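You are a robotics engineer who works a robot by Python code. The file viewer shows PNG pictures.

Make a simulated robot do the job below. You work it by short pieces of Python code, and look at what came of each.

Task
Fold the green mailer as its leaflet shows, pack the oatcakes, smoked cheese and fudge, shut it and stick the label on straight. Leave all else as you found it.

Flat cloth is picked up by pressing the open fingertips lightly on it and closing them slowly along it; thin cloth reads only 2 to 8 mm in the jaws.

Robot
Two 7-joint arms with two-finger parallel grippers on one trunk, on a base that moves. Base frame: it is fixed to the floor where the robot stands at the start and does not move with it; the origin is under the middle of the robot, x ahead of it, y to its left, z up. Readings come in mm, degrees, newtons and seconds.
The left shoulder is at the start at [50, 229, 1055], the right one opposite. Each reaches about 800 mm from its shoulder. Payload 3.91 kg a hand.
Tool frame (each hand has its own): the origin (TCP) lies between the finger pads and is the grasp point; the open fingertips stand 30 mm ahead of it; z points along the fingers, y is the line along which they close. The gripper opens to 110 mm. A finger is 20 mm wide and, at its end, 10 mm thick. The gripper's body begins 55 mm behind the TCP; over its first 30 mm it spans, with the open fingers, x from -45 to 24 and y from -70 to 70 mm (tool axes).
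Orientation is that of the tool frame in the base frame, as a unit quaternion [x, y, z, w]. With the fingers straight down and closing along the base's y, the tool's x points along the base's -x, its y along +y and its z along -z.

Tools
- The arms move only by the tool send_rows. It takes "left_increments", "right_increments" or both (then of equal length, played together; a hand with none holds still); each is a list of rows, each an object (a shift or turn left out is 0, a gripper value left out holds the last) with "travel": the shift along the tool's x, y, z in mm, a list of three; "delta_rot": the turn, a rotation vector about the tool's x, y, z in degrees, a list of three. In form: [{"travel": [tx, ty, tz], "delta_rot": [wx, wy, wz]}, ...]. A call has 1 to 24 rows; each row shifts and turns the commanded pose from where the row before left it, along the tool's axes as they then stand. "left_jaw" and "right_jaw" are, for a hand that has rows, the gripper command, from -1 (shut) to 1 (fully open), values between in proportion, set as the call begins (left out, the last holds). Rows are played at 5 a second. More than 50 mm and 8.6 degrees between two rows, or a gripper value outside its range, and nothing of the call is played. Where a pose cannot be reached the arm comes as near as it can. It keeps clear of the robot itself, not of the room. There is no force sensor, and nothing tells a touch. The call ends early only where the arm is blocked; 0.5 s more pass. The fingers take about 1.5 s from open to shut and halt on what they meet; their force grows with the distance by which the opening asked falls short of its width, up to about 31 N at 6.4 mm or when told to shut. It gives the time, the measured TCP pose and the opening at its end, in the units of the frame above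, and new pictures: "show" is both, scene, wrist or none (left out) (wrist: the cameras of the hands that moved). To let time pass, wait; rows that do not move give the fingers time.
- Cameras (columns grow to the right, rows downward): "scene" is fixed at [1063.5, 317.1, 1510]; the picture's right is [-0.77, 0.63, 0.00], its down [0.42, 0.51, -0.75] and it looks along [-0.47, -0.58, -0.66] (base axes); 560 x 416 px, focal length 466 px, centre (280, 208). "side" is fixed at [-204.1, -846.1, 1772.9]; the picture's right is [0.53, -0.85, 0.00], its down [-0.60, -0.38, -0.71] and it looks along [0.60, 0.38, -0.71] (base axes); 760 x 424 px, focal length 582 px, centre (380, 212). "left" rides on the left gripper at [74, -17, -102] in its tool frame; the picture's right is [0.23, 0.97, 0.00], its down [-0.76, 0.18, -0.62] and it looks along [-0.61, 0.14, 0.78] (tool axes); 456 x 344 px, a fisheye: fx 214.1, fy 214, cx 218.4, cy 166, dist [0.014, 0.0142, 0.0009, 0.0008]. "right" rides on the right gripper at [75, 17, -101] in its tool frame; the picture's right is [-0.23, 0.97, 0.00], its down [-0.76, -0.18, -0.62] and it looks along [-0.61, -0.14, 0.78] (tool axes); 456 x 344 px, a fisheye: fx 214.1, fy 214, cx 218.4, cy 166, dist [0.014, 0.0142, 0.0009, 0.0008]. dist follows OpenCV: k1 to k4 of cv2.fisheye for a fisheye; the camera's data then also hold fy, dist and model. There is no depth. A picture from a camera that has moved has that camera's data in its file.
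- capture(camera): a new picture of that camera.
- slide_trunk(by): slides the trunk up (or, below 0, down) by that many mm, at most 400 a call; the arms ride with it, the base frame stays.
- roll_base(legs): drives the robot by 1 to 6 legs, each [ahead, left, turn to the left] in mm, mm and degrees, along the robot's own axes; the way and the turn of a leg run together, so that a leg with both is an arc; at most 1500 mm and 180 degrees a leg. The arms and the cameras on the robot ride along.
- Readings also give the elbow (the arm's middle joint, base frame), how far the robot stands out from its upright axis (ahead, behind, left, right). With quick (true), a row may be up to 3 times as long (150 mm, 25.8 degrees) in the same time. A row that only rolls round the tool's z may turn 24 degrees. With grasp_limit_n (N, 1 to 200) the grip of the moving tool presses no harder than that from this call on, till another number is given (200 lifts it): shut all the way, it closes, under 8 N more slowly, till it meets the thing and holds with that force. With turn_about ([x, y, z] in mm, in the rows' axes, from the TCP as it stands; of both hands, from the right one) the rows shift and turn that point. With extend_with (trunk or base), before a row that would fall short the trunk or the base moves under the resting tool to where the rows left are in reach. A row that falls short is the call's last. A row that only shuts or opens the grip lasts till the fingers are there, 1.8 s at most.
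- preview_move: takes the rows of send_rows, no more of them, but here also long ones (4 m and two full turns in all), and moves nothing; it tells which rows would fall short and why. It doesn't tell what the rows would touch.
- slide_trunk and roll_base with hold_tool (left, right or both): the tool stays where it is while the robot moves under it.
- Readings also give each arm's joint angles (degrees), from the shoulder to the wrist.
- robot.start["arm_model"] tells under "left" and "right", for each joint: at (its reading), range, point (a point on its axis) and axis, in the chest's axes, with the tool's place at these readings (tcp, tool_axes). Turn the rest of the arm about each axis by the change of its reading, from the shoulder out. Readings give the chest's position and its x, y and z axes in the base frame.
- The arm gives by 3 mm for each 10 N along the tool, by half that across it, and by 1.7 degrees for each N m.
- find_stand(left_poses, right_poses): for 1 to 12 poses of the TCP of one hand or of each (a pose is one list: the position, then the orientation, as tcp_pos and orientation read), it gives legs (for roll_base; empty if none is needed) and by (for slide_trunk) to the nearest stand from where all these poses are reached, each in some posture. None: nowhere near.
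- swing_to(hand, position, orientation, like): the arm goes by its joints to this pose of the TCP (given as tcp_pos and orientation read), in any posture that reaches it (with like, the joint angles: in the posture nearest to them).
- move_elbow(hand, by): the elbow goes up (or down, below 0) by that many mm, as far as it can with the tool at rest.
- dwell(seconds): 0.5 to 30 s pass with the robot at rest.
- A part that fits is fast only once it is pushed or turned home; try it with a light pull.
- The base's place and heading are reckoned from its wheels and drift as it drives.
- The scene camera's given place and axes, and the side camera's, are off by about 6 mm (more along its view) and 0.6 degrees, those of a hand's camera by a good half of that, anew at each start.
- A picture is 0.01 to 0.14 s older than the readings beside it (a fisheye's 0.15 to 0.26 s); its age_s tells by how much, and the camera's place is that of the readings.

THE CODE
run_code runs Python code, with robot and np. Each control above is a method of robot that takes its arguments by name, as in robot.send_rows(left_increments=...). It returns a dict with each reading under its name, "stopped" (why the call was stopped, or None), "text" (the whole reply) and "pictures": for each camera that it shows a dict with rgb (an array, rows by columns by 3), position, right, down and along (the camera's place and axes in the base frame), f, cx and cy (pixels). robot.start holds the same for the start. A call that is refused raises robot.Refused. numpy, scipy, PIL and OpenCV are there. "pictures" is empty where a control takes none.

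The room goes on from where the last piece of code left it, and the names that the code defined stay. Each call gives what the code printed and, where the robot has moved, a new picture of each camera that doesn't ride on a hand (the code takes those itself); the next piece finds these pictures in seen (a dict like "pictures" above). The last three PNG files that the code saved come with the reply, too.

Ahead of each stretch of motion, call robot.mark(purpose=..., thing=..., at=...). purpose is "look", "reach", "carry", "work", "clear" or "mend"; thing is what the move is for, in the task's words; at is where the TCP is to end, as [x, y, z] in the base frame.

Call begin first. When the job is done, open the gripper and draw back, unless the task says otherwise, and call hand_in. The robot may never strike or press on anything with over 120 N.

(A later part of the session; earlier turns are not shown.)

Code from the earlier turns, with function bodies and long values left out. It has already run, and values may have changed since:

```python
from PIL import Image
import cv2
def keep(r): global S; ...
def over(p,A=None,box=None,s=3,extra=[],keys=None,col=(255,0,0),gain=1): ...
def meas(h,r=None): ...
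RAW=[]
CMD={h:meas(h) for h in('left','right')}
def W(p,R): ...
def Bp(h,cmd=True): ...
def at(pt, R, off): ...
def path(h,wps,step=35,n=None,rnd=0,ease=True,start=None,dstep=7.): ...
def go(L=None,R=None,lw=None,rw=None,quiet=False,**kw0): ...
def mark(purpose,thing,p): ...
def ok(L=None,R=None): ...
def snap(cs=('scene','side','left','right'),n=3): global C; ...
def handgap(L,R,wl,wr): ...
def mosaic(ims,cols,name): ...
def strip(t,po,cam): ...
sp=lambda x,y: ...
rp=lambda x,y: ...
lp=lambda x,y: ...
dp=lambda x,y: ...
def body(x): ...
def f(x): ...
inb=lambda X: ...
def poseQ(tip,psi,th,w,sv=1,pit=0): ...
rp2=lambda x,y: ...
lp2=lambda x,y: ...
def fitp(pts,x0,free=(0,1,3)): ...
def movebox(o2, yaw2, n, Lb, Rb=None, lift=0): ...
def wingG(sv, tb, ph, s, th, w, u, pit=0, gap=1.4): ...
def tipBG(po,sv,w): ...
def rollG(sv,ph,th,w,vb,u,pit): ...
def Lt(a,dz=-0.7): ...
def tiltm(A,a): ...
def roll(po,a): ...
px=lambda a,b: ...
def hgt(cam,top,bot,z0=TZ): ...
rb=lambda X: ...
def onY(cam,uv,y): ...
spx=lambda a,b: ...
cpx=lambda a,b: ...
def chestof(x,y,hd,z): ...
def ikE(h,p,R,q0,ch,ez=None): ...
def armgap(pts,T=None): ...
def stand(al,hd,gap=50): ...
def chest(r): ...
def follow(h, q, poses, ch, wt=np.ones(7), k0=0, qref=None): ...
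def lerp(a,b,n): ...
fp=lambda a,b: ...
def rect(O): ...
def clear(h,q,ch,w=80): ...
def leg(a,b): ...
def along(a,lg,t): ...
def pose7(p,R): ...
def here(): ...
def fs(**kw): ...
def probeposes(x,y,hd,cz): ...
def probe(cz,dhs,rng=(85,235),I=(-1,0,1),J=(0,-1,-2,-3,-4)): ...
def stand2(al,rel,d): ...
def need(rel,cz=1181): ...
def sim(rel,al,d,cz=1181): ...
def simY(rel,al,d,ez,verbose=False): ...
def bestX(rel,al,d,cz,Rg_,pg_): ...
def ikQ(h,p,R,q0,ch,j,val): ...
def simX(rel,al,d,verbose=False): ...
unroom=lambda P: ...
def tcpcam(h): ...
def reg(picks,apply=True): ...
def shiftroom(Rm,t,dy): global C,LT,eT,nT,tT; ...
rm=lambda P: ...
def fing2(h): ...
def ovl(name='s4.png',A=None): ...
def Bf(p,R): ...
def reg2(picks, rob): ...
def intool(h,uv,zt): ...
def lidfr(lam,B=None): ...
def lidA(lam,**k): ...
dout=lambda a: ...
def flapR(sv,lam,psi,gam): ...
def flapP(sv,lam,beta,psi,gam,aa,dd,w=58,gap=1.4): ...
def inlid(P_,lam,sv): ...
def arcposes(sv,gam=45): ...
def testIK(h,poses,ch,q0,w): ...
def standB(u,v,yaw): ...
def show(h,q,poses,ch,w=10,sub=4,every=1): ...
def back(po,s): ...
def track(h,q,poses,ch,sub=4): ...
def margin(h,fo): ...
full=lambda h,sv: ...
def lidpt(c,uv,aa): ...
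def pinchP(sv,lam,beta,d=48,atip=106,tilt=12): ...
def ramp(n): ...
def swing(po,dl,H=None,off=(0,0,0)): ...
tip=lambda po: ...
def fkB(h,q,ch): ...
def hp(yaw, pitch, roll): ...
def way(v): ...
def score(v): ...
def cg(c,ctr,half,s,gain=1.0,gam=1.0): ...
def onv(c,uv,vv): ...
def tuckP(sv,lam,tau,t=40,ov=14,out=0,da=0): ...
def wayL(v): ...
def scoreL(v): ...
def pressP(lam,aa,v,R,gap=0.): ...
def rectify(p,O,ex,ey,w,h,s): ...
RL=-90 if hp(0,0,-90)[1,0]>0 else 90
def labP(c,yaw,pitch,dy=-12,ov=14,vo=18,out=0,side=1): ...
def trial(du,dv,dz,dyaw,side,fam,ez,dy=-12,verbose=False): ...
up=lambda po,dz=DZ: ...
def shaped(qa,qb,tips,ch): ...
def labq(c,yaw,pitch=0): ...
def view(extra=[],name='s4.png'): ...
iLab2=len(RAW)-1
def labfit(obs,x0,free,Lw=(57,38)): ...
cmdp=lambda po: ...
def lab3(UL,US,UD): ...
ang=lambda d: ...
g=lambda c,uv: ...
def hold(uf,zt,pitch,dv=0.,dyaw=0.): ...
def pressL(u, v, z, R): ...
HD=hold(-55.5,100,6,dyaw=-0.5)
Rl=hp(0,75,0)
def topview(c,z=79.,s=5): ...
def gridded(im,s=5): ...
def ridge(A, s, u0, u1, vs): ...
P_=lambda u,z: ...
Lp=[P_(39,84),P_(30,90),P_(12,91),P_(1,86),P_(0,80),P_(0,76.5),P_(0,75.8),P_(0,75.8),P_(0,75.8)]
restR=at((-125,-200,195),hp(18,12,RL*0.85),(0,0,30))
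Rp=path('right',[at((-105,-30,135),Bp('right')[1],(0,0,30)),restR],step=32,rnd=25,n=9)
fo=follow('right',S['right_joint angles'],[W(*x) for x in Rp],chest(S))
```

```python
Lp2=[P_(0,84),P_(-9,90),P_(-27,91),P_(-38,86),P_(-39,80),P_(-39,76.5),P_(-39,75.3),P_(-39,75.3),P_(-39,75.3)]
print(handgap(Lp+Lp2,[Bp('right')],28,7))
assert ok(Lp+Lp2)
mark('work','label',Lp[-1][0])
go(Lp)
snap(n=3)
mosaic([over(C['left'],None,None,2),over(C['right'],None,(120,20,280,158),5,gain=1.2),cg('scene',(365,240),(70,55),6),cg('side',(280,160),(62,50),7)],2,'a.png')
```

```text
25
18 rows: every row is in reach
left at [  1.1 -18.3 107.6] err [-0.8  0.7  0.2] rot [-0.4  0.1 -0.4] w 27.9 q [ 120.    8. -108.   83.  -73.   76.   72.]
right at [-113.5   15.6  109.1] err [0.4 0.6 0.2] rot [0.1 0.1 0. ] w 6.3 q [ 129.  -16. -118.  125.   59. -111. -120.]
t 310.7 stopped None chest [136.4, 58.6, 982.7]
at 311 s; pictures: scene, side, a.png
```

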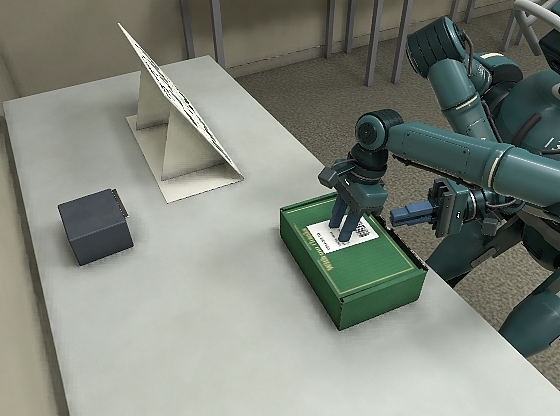

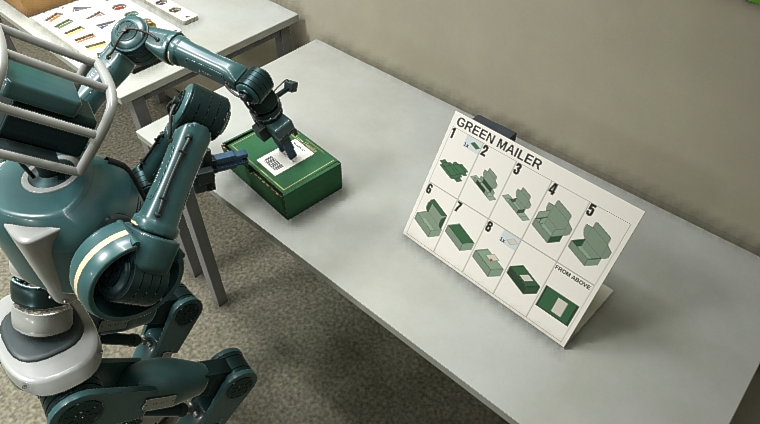

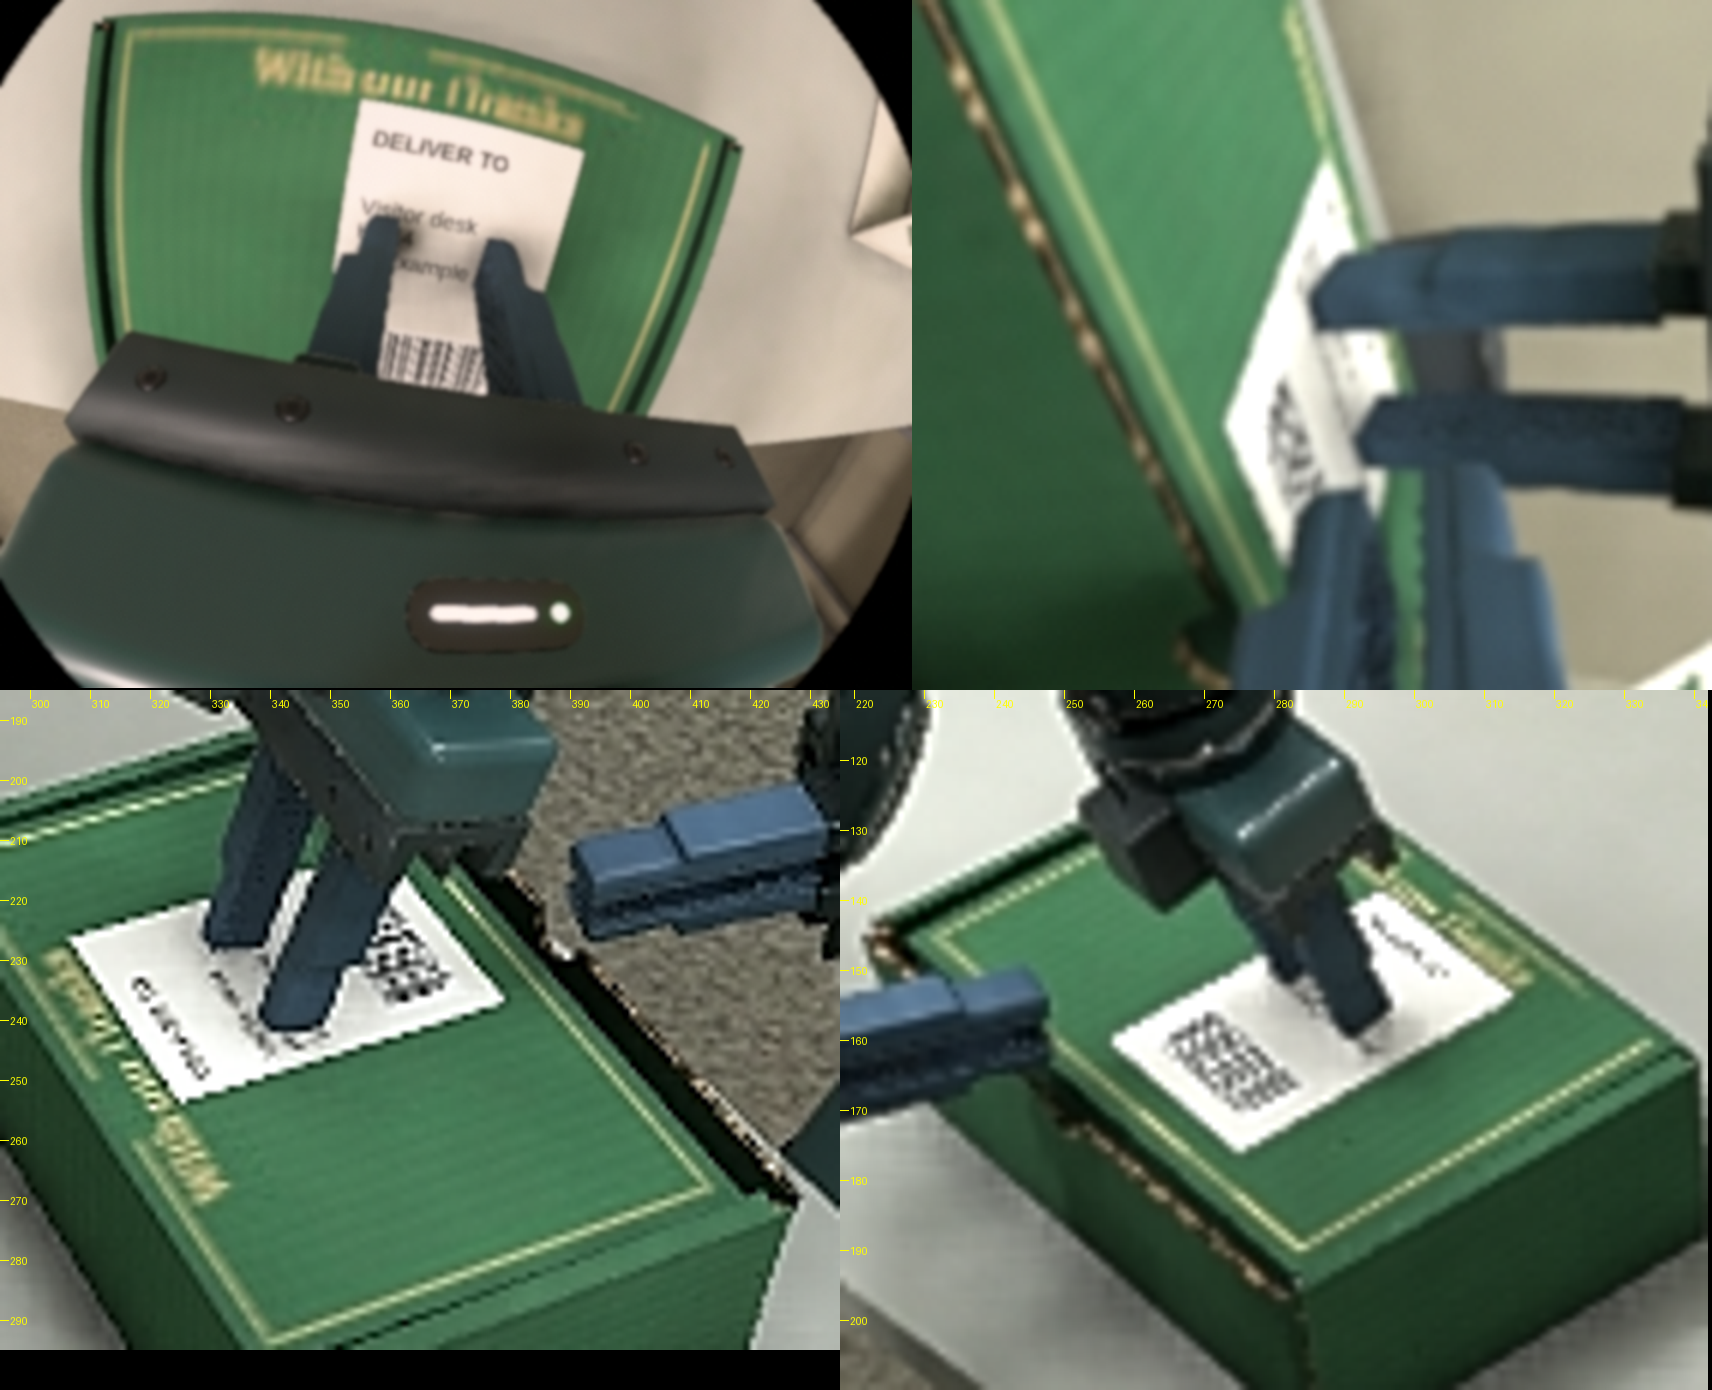

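```python
r0=np.asarray(C['right']['rgb'],float); s0=np.asarray(C['scene']['rgb'],float)
go([P_(0,73.5),P_(0,72.6),P_(0,72.6),P_(0,72.6)])
snap(n=3)
def shift(a,b,box):
    x0,y0,x1,y1=box; A_=a[y0:y1,x0:x1].mean(2).astype(np.float32); B_=b[y0:y1,x0:x1].mean(2).astype(np.float32)
    M=np.eye(2,3,dtype=np.float32); cv2.findTransformECC(A_,B_,M,cv2.MOTION_TRANSLATION); return np.round(M[:,2],2)
print('front-left gold corner',shift(s0,np.asarray(C['scene']['rgb'],float),(400,259,415,271)))
for i in range(len(RAW)-1,iLab2-3,-1):
    if 'scene' in RAW[i][0]: print(i,RAW[i][1]['time'],shift(np.asarray(RAW[iLab2][0]['scene']['rgb'],float),np.asarray(RAW[i][0]['scene']['rgb'],float),(402,261,415,271)))
```

```text
left at [  1.  -18.6 107.5] err [-0.8  0.4  3.3] rot [-0.2  0.  -0.4] w 28.3 q [ 119.    7. -108.   83.  -73.   76.   72.]
right at [-113.9   15.8  109.3] err [-0.1  0.8  0.4] rot [0.1 0.1 0. ] w 6.3 q [ 129.  -16. -118.  125.   59. -111. -120.]
t 311.6 stopped None chest [136.3, 59.6, 981.5]
front-left gold corner [-0.  0.]
142 311.6 [-0.2  0. ]
141 310.7 [-0.2  0. ]
140 308.8 [-0.2  0.1]
139 306.0 [-0.2  0. ]
138 304.6 [-0.1 -0.2]
137 301.9 [ 0. -0.]
136 300.8 [ 0. -0.]
135 300.8 [ 0. -0.]
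134 297.3 [0. 0.]
133 296.1 [0. 0.]
132 295.0 [0. 0.]
131 293.6 [ 0. -0.]
130 291.3 [-0.  0.]
129 287.2 [-0.1 -0.3]
128 286.4 [-0.2 -0.4]
at 312 s; pictures: scene, side
```

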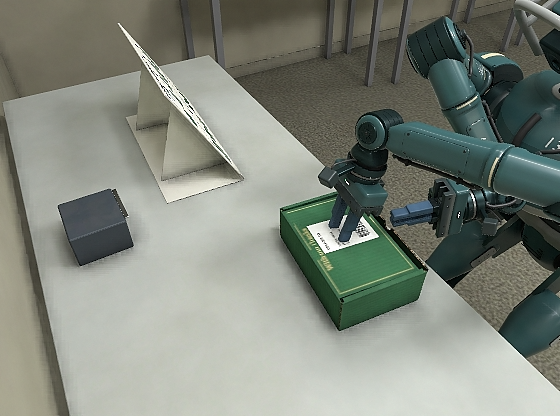

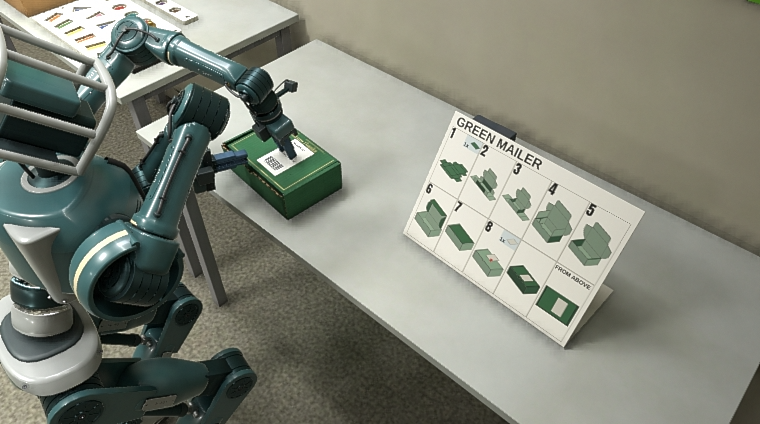

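```python
Lp2=[P_(0,80),P_(-9,88),P_(-27,89),P_(-38,84),P_(-39,78),P_(-39,74),P_(-39,72.2),P_(-39,72.2),P_(-39,72.2),P_(-39,72.2)]
assert ok(Lp2)
mark('work','label',Lp2[-1][0])
go(Lp2)
snap(n=3)
mosaic([over(C['left'],None,None,2),over(C['right'],None,(120,20,280,158),5,gain=1.2),cg('scene',(365,240),(70,55),6),cg('side',(280,160),(62,50),7)],2,'a.png')
```

```text
10 rows: every row is in reach
left at [-36.7 -18.5 107.5] err [0.4 0.5 3.7] rot [-0.2 -0.1 -0.3] w 28.3 q [ 123.    9. -108.   92.  -72.   75.   78.]
right at [-113.6   15.8  109.1] err [0.2 0.9 0.2] rot [0.1 0.1 0. ] w 6.3 q [ 129.  -16. -118.  125.   59. -111. -120.]
t 313.7 stopped None chest [136.6, 59.6, 981.9]
at 314 s; pictures: scene, side, a.png
```

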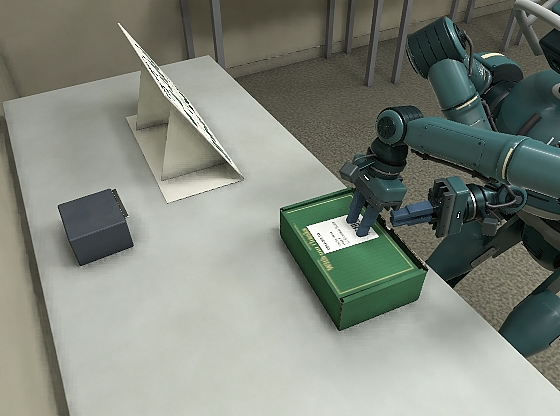

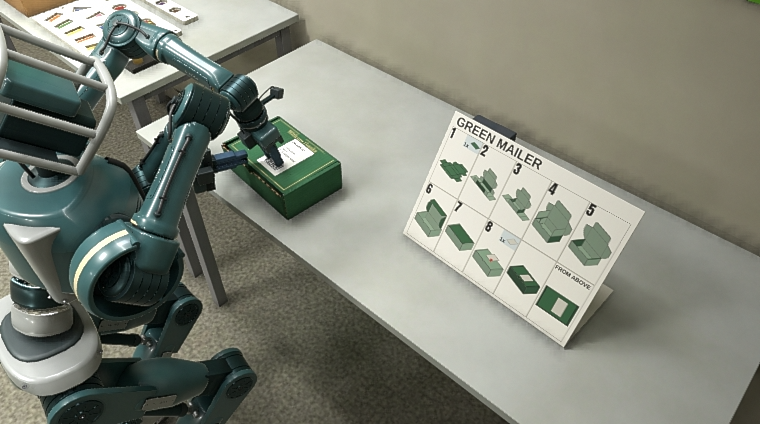

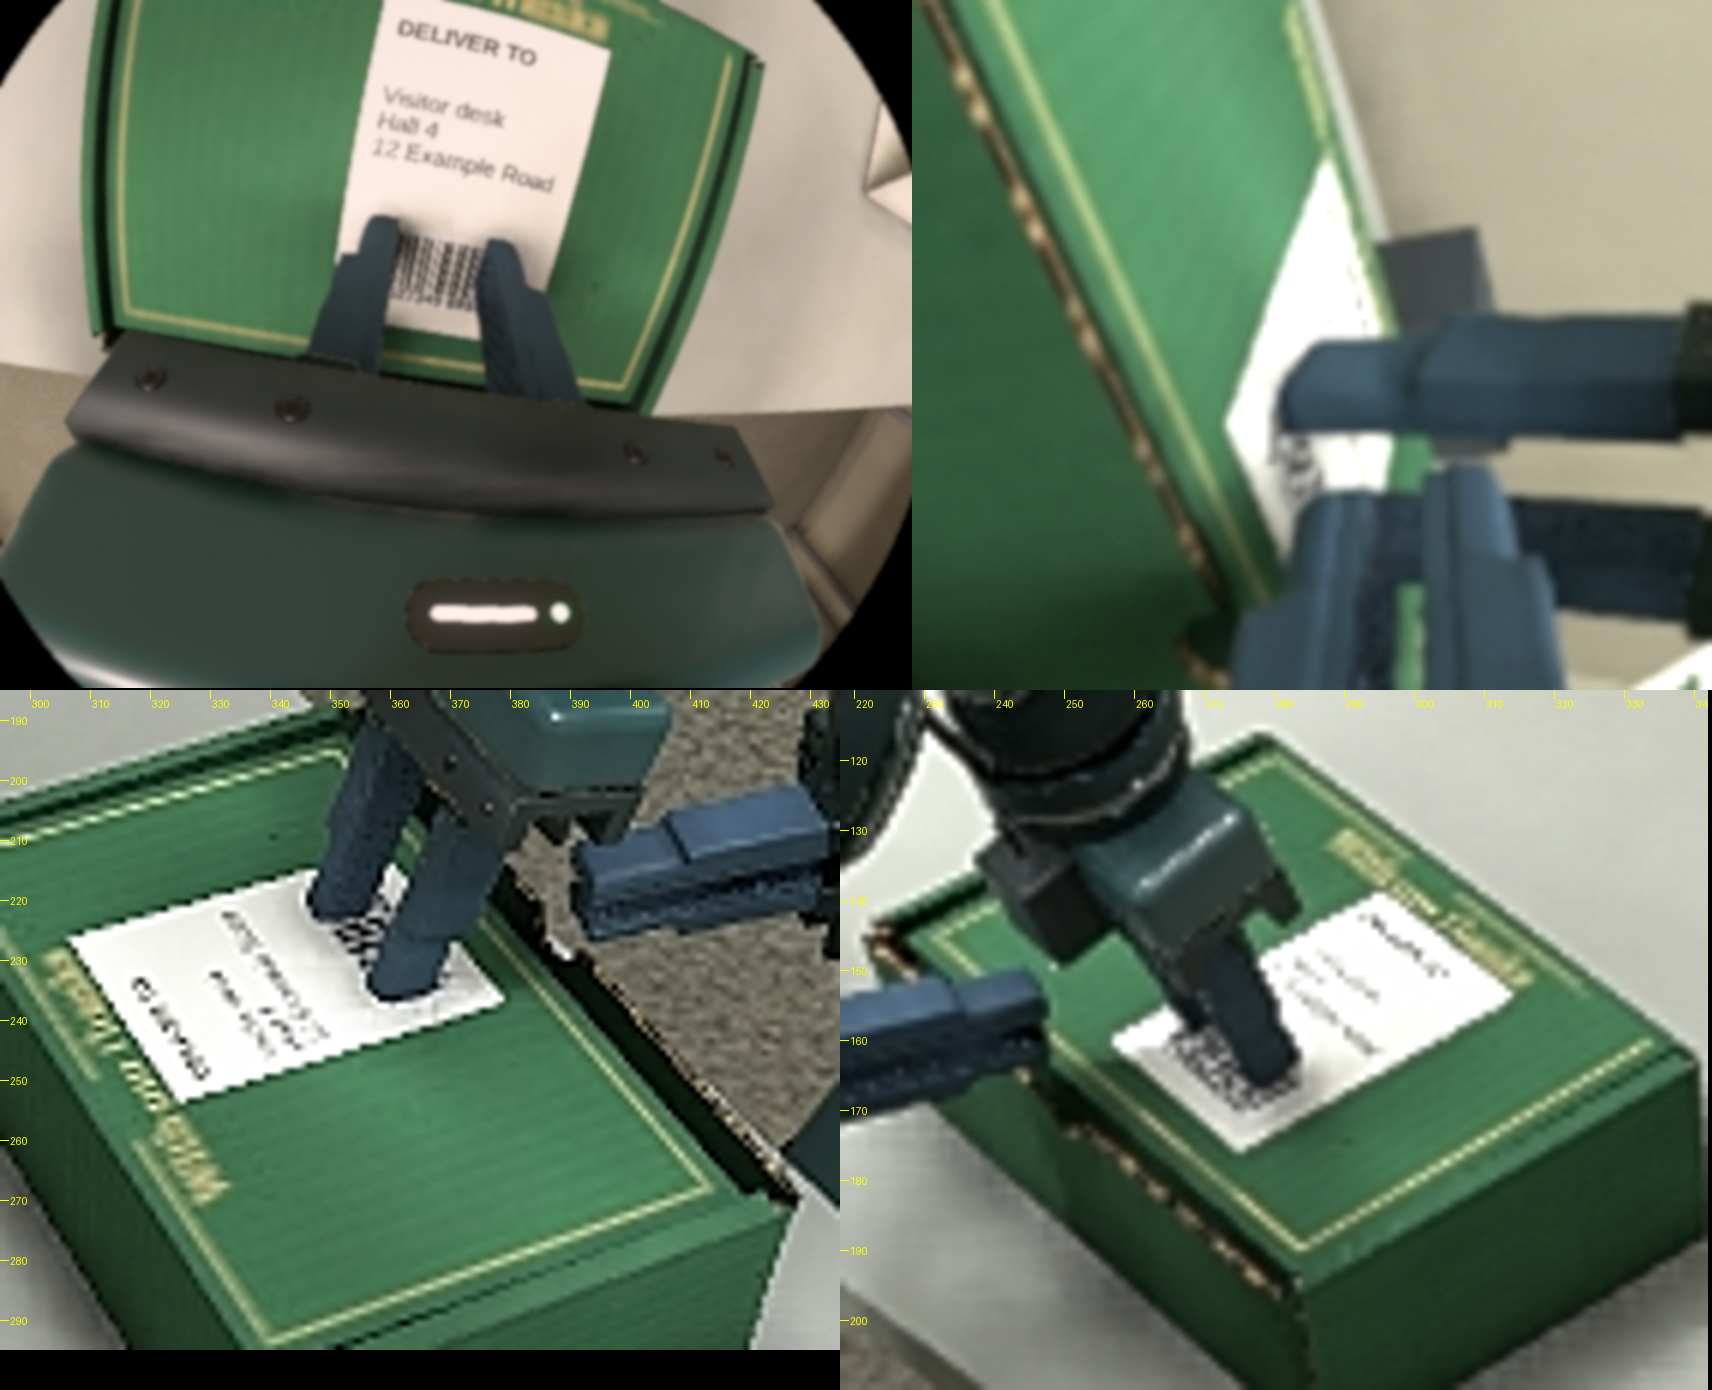

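```python
Lp=path('left',[P_(-39,100),pressL(-15,-5,165,Rl)],step=28,rnd=12)
assert ok(Lp); print(handgap(Lp,[Bp('right')],80,7))
mark('clear','label',Lp[-1][0])
go(Lp[:2],quiet=True); go(Lp[2:],lw=90)
snap(n=6)
tv=topview('left',78.)
mosaic([gridded(tv)],1,'a.png')
mosaic([over(C['left'],None,None,2),over(C['right'],None,None,2,gain=1.2),cg('scene',(355,258),(85,78),5),cg('side',(282,168),(66,56),7)],2,'b.png')
```

```text
5 rows: every row is in reach
32
left at [-12.1  -4.7 193.9] err [ 1.   0.3 -2.7] rot [-0.4  0.4 -0.3] w 89.6 q [ 127.   10. -103.   80.  -67.   85.   68.]
right at [-113.2   15.6  109.4] err [0.7 0.7 0.5] rot [0.1 0.1 0. ] w 6.3 q [ 130.  -16. -118.  125.   59. -111. -120.]
t 315.5 stopped None chest [136.0, 59.2, 982.6]
at 316 s; pictures: scene, side, a.png, b.png
```

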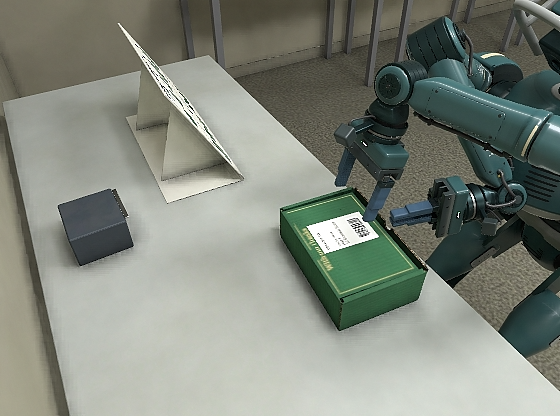

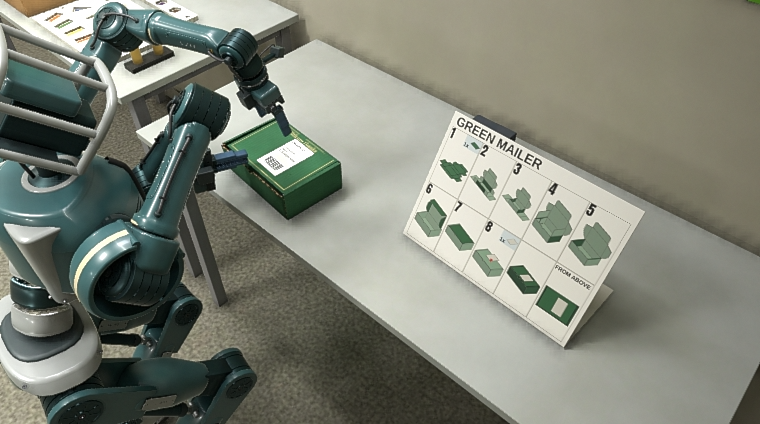

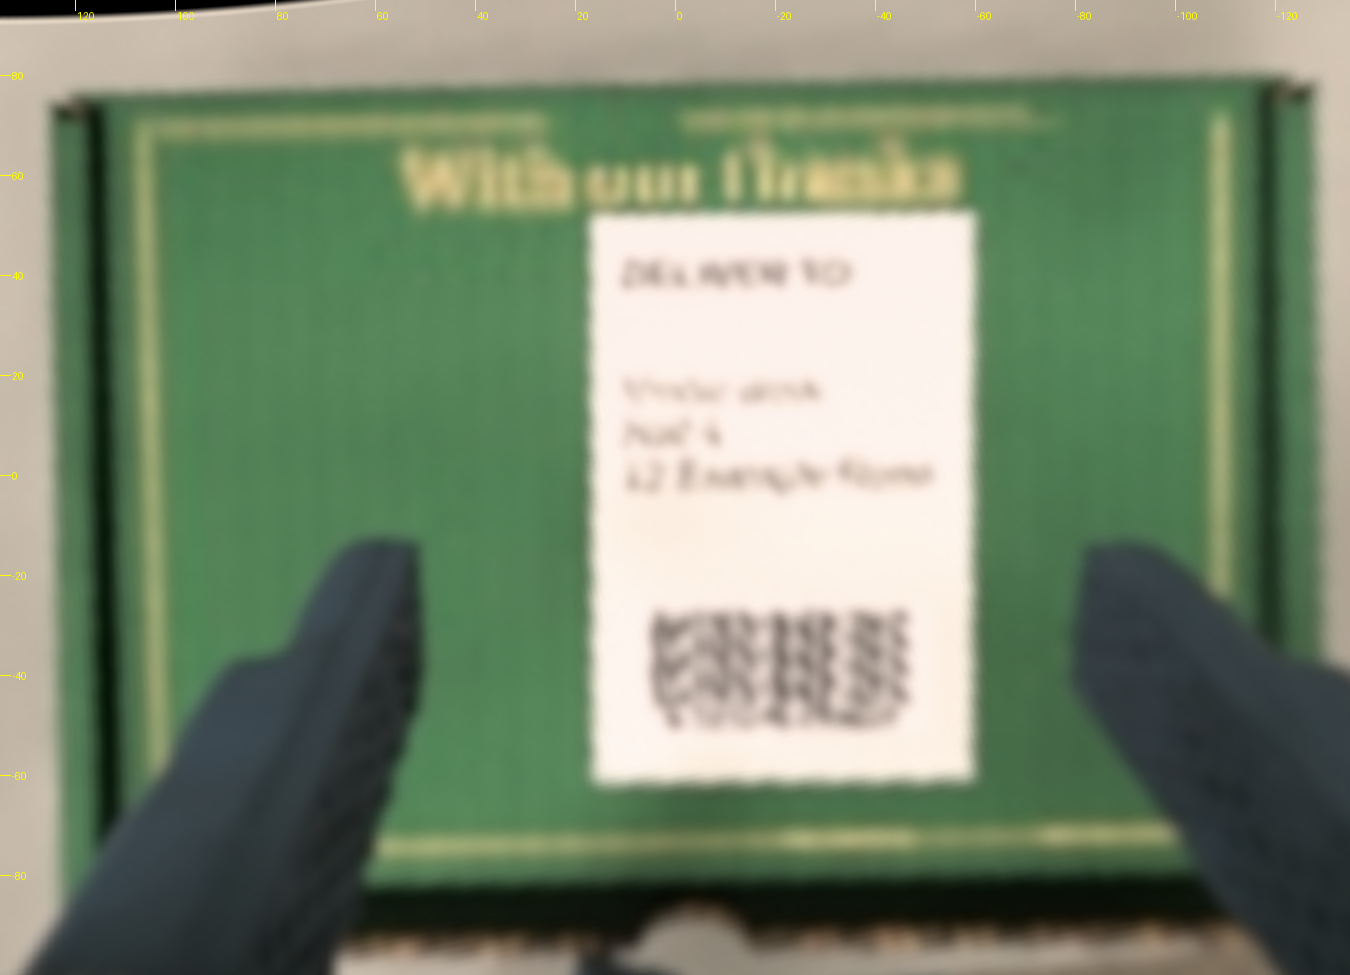

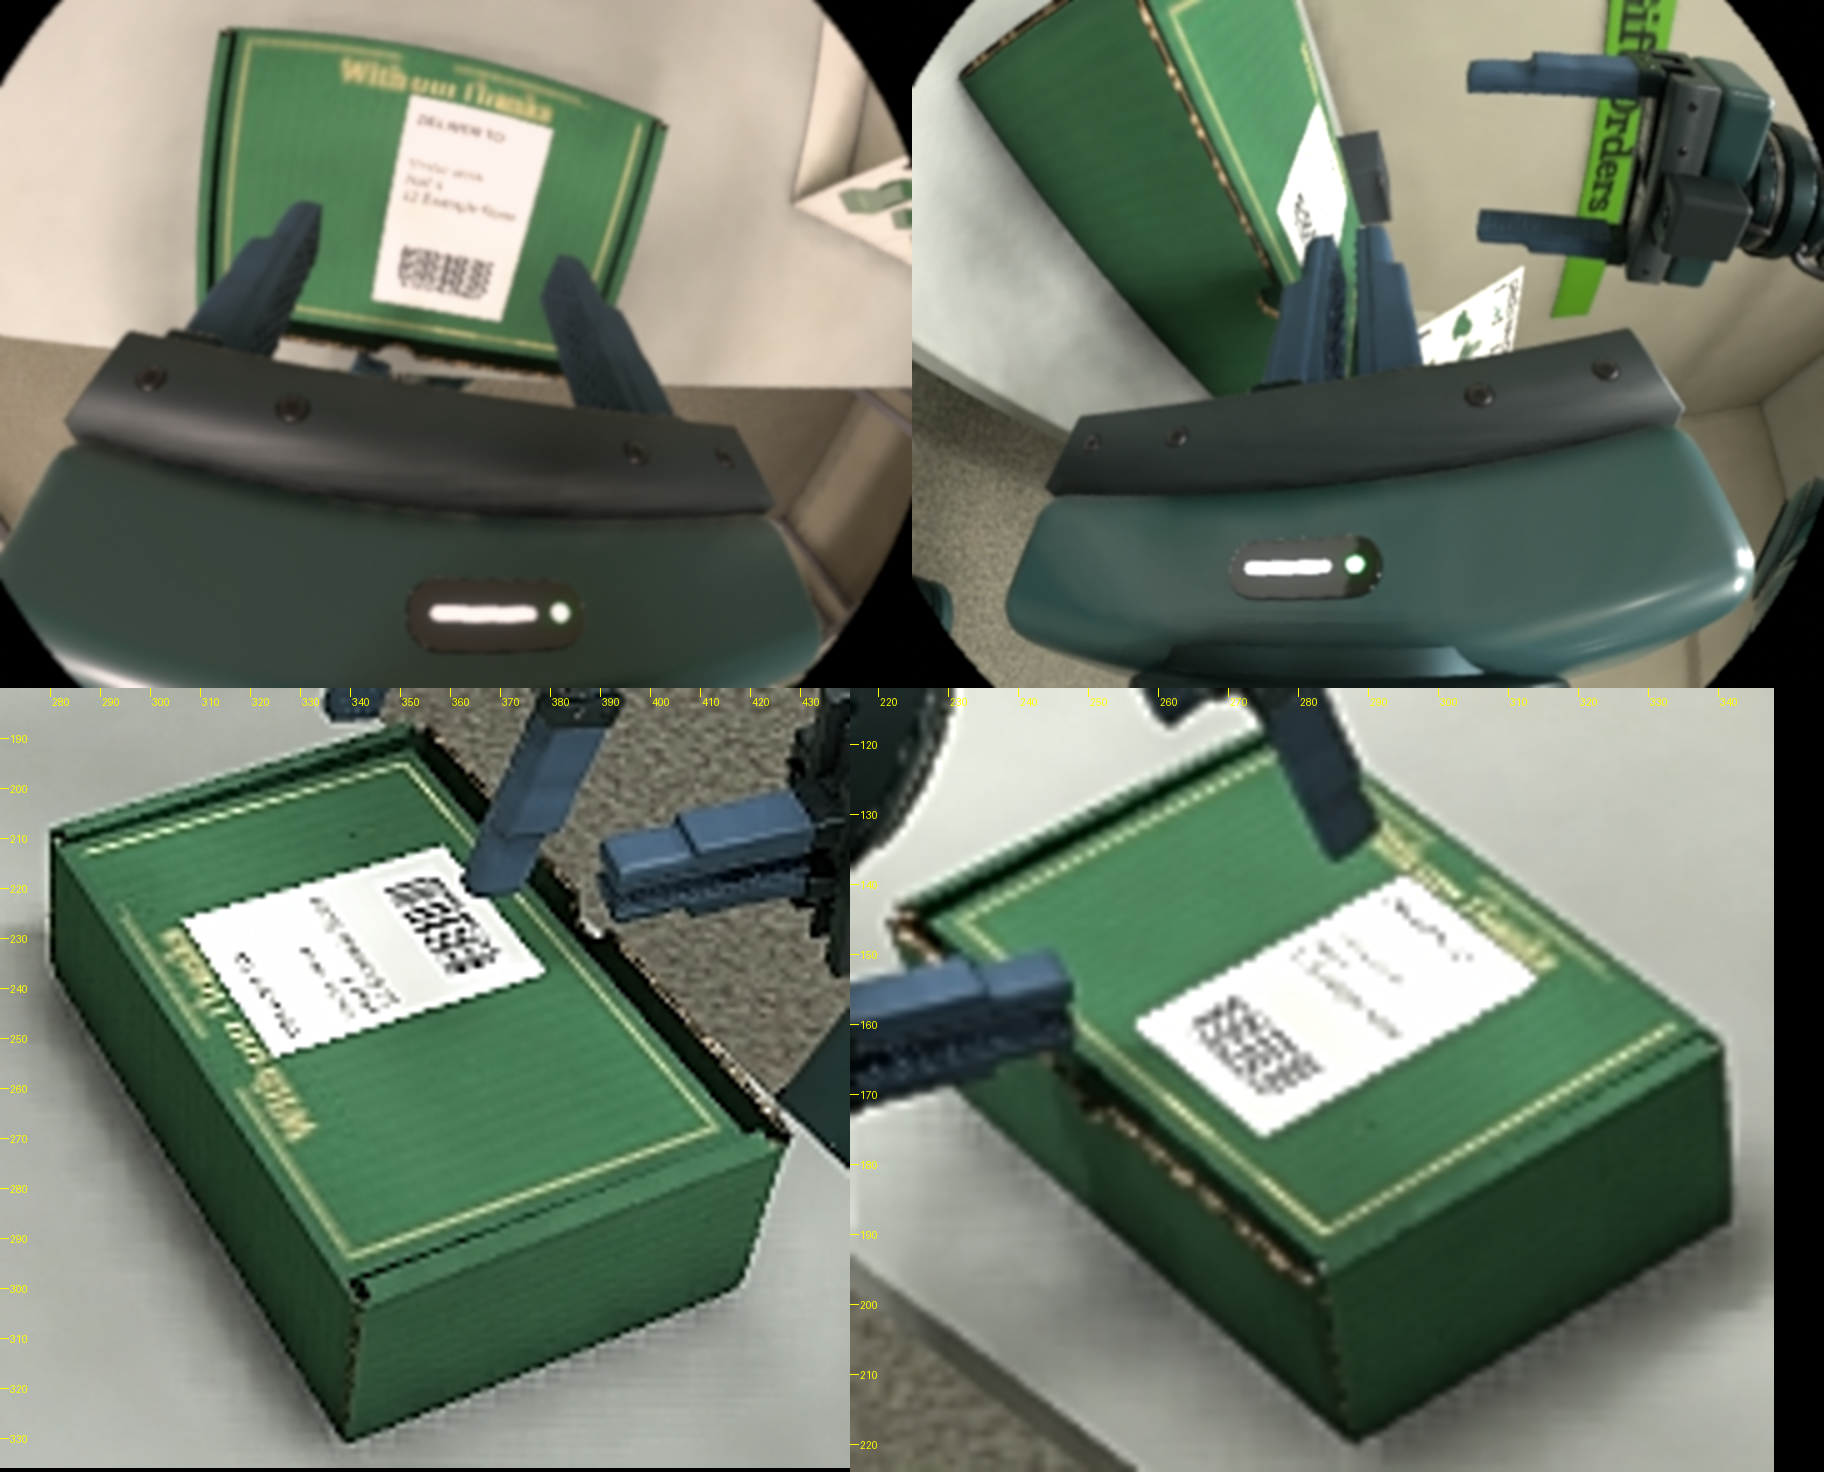

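```python
print(handgap([Bp('left')],[Bp('right')],90,80))
mark('clear','green mailer',Bp('right')[0]+[0,0,170])
keep(robot.slide_trunk(by=170)); print(S['stopped'],S['chest position'])
for h in('left','right'): CMD[h]=meas(h)
go(None,[Bp('right')],rw=80)
snap(n=6)
mosaic([cg('scene',(355,258),(85,78),5),cg('side',(282,168),(66,56),7)],2,'b.png')
mosaic([Image.fromarray(np.clip(RAW[0][0][c]['rgb'],0,255).astype(np.uint8)) for c in('scene','side')]+[Image.fromarray(np.clip(C[c]['rgb'],0,255).astype(np.uint8)) for c in('scene','side')],2,'a.png')
s0=np.asarray(RAW[0][0]['scene']['rgb'],float); s1=np.asarray(C['scene']['rgb'],float)
print('printer',shift(s0,s1,(60,235,110,272)),'leaflet',shift(s0,s1,(110,15,180,110)),'lid',shift(np.asarray(RAW[142][0]['scene']['rgb'],float),s1,(402,261,415,271)))
print(onv('scene',(427.7,269.7),124),onv('scene',(418,300),127))
```

```text
67
None [135.9, 59.2, 1151.7]
left at [-13.4  -4.3 363. ] err [-0.9  0.4 -0.3] rot [0. 0. 0.] w 89.6 q [ 128.   10. -104.   80.  -66.   84.   67.]
right at [-114.5   15.   279.1] err [0.  0.  0.3] rot [0. 0. 0.] w 79.8 q [ 130.  -16. -118.  125.   59. -111. -120.]
t 319.7 stopped None chest [135.8, 59.2, 1151.7]
printer [ 0.9 -0. ] leaflet [-0. -0.] lid [0.1 0.1]
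[-88.7 124.   79.1] [-84.3 127.   -0. ]
at 320 s; pictures: scene, side, b.png, a.png
```

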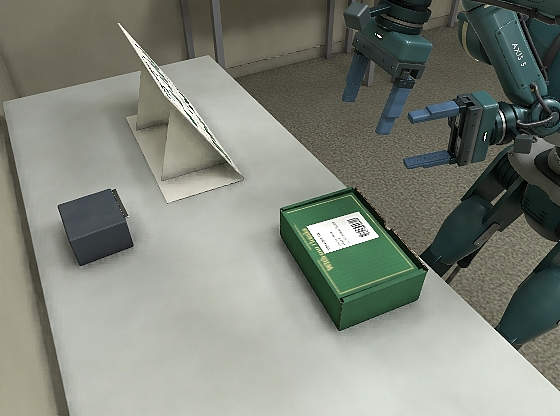

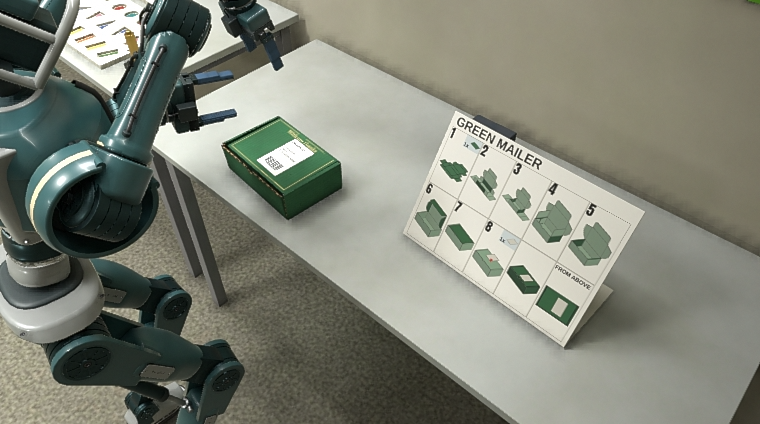

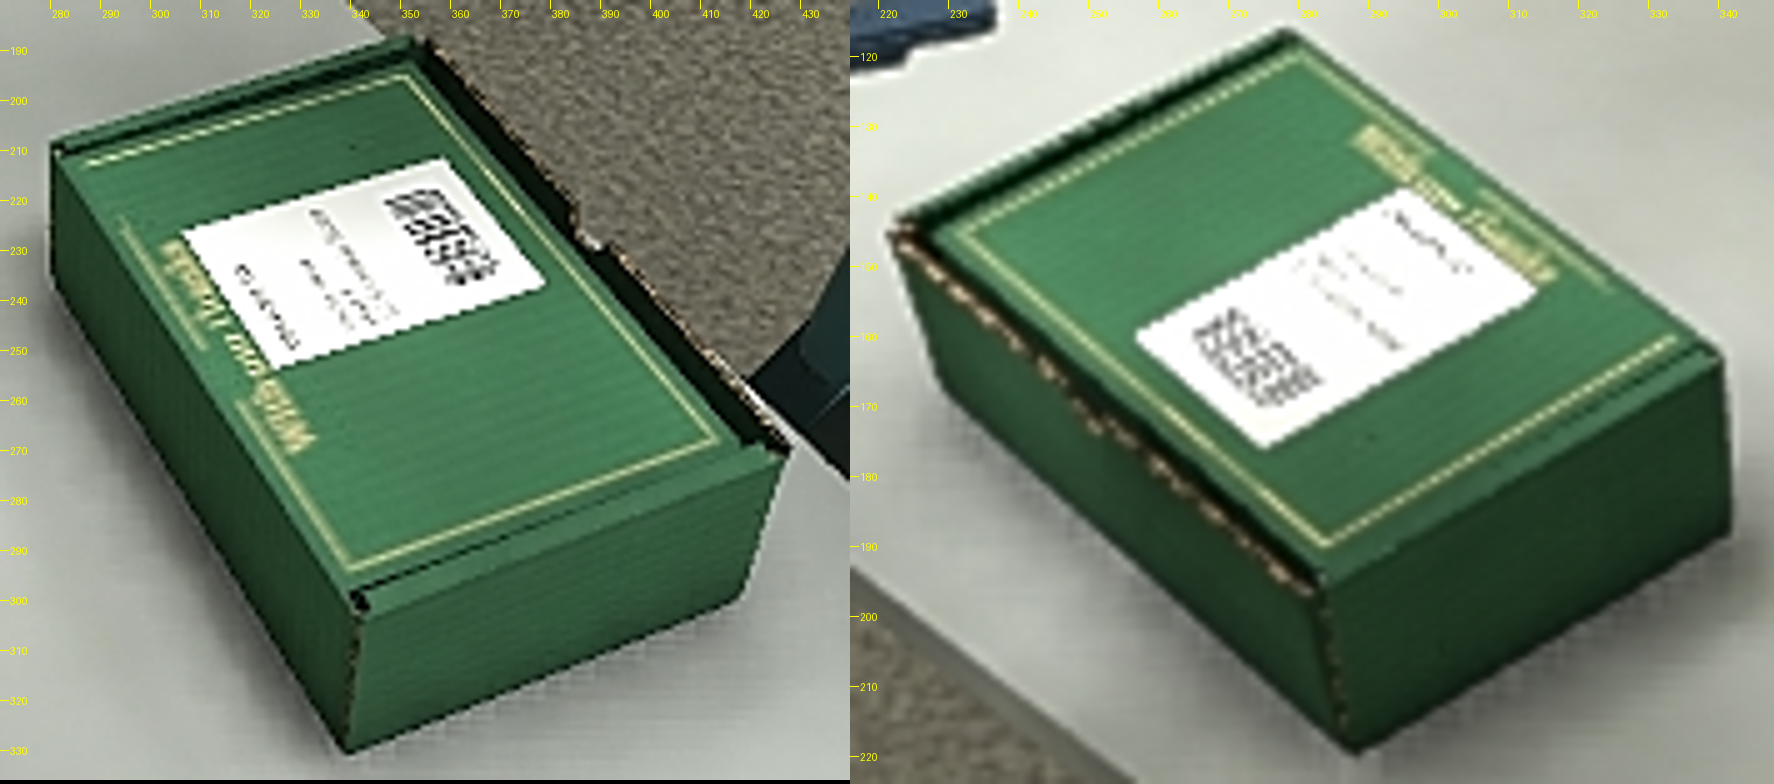

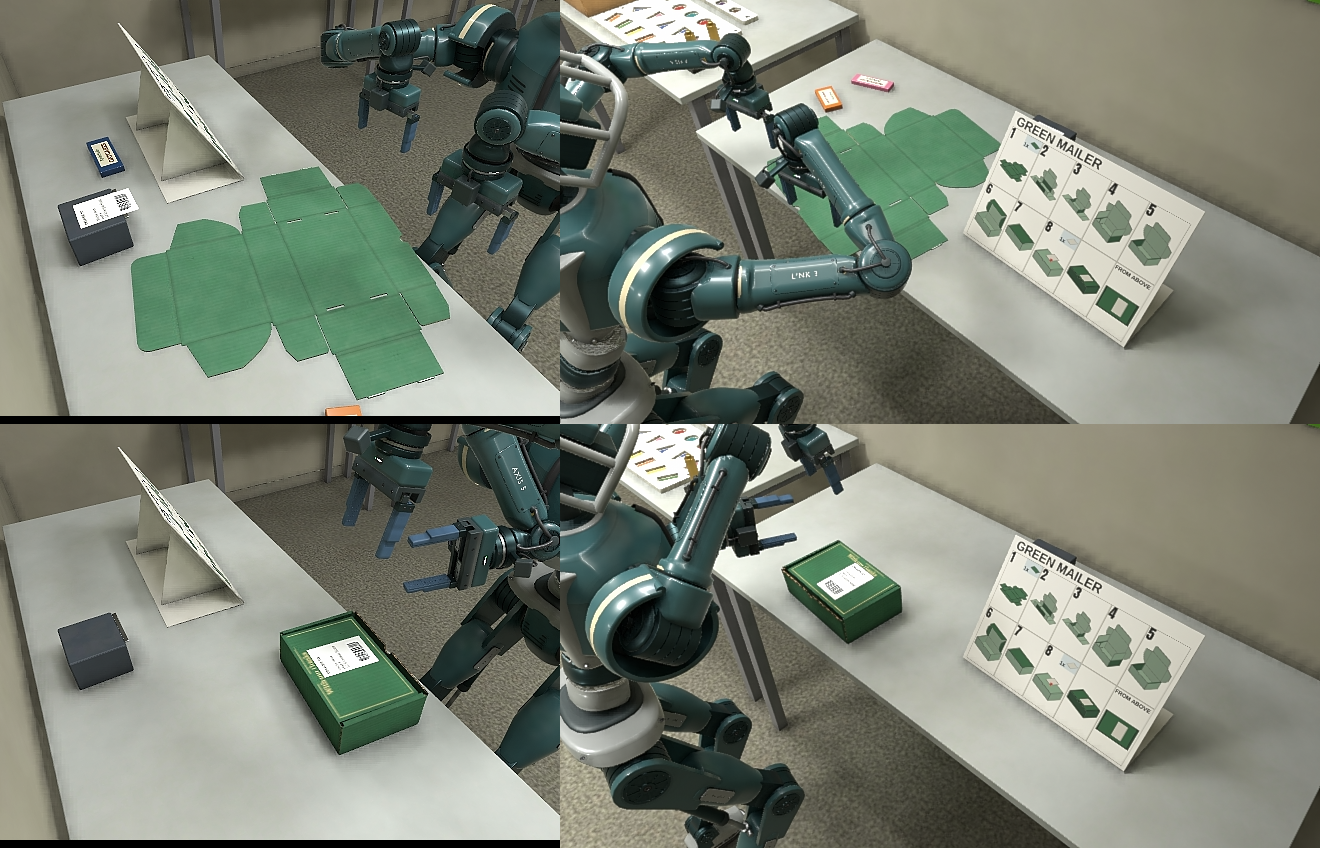

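Request:
hand_in()

```text
Handed in.
```

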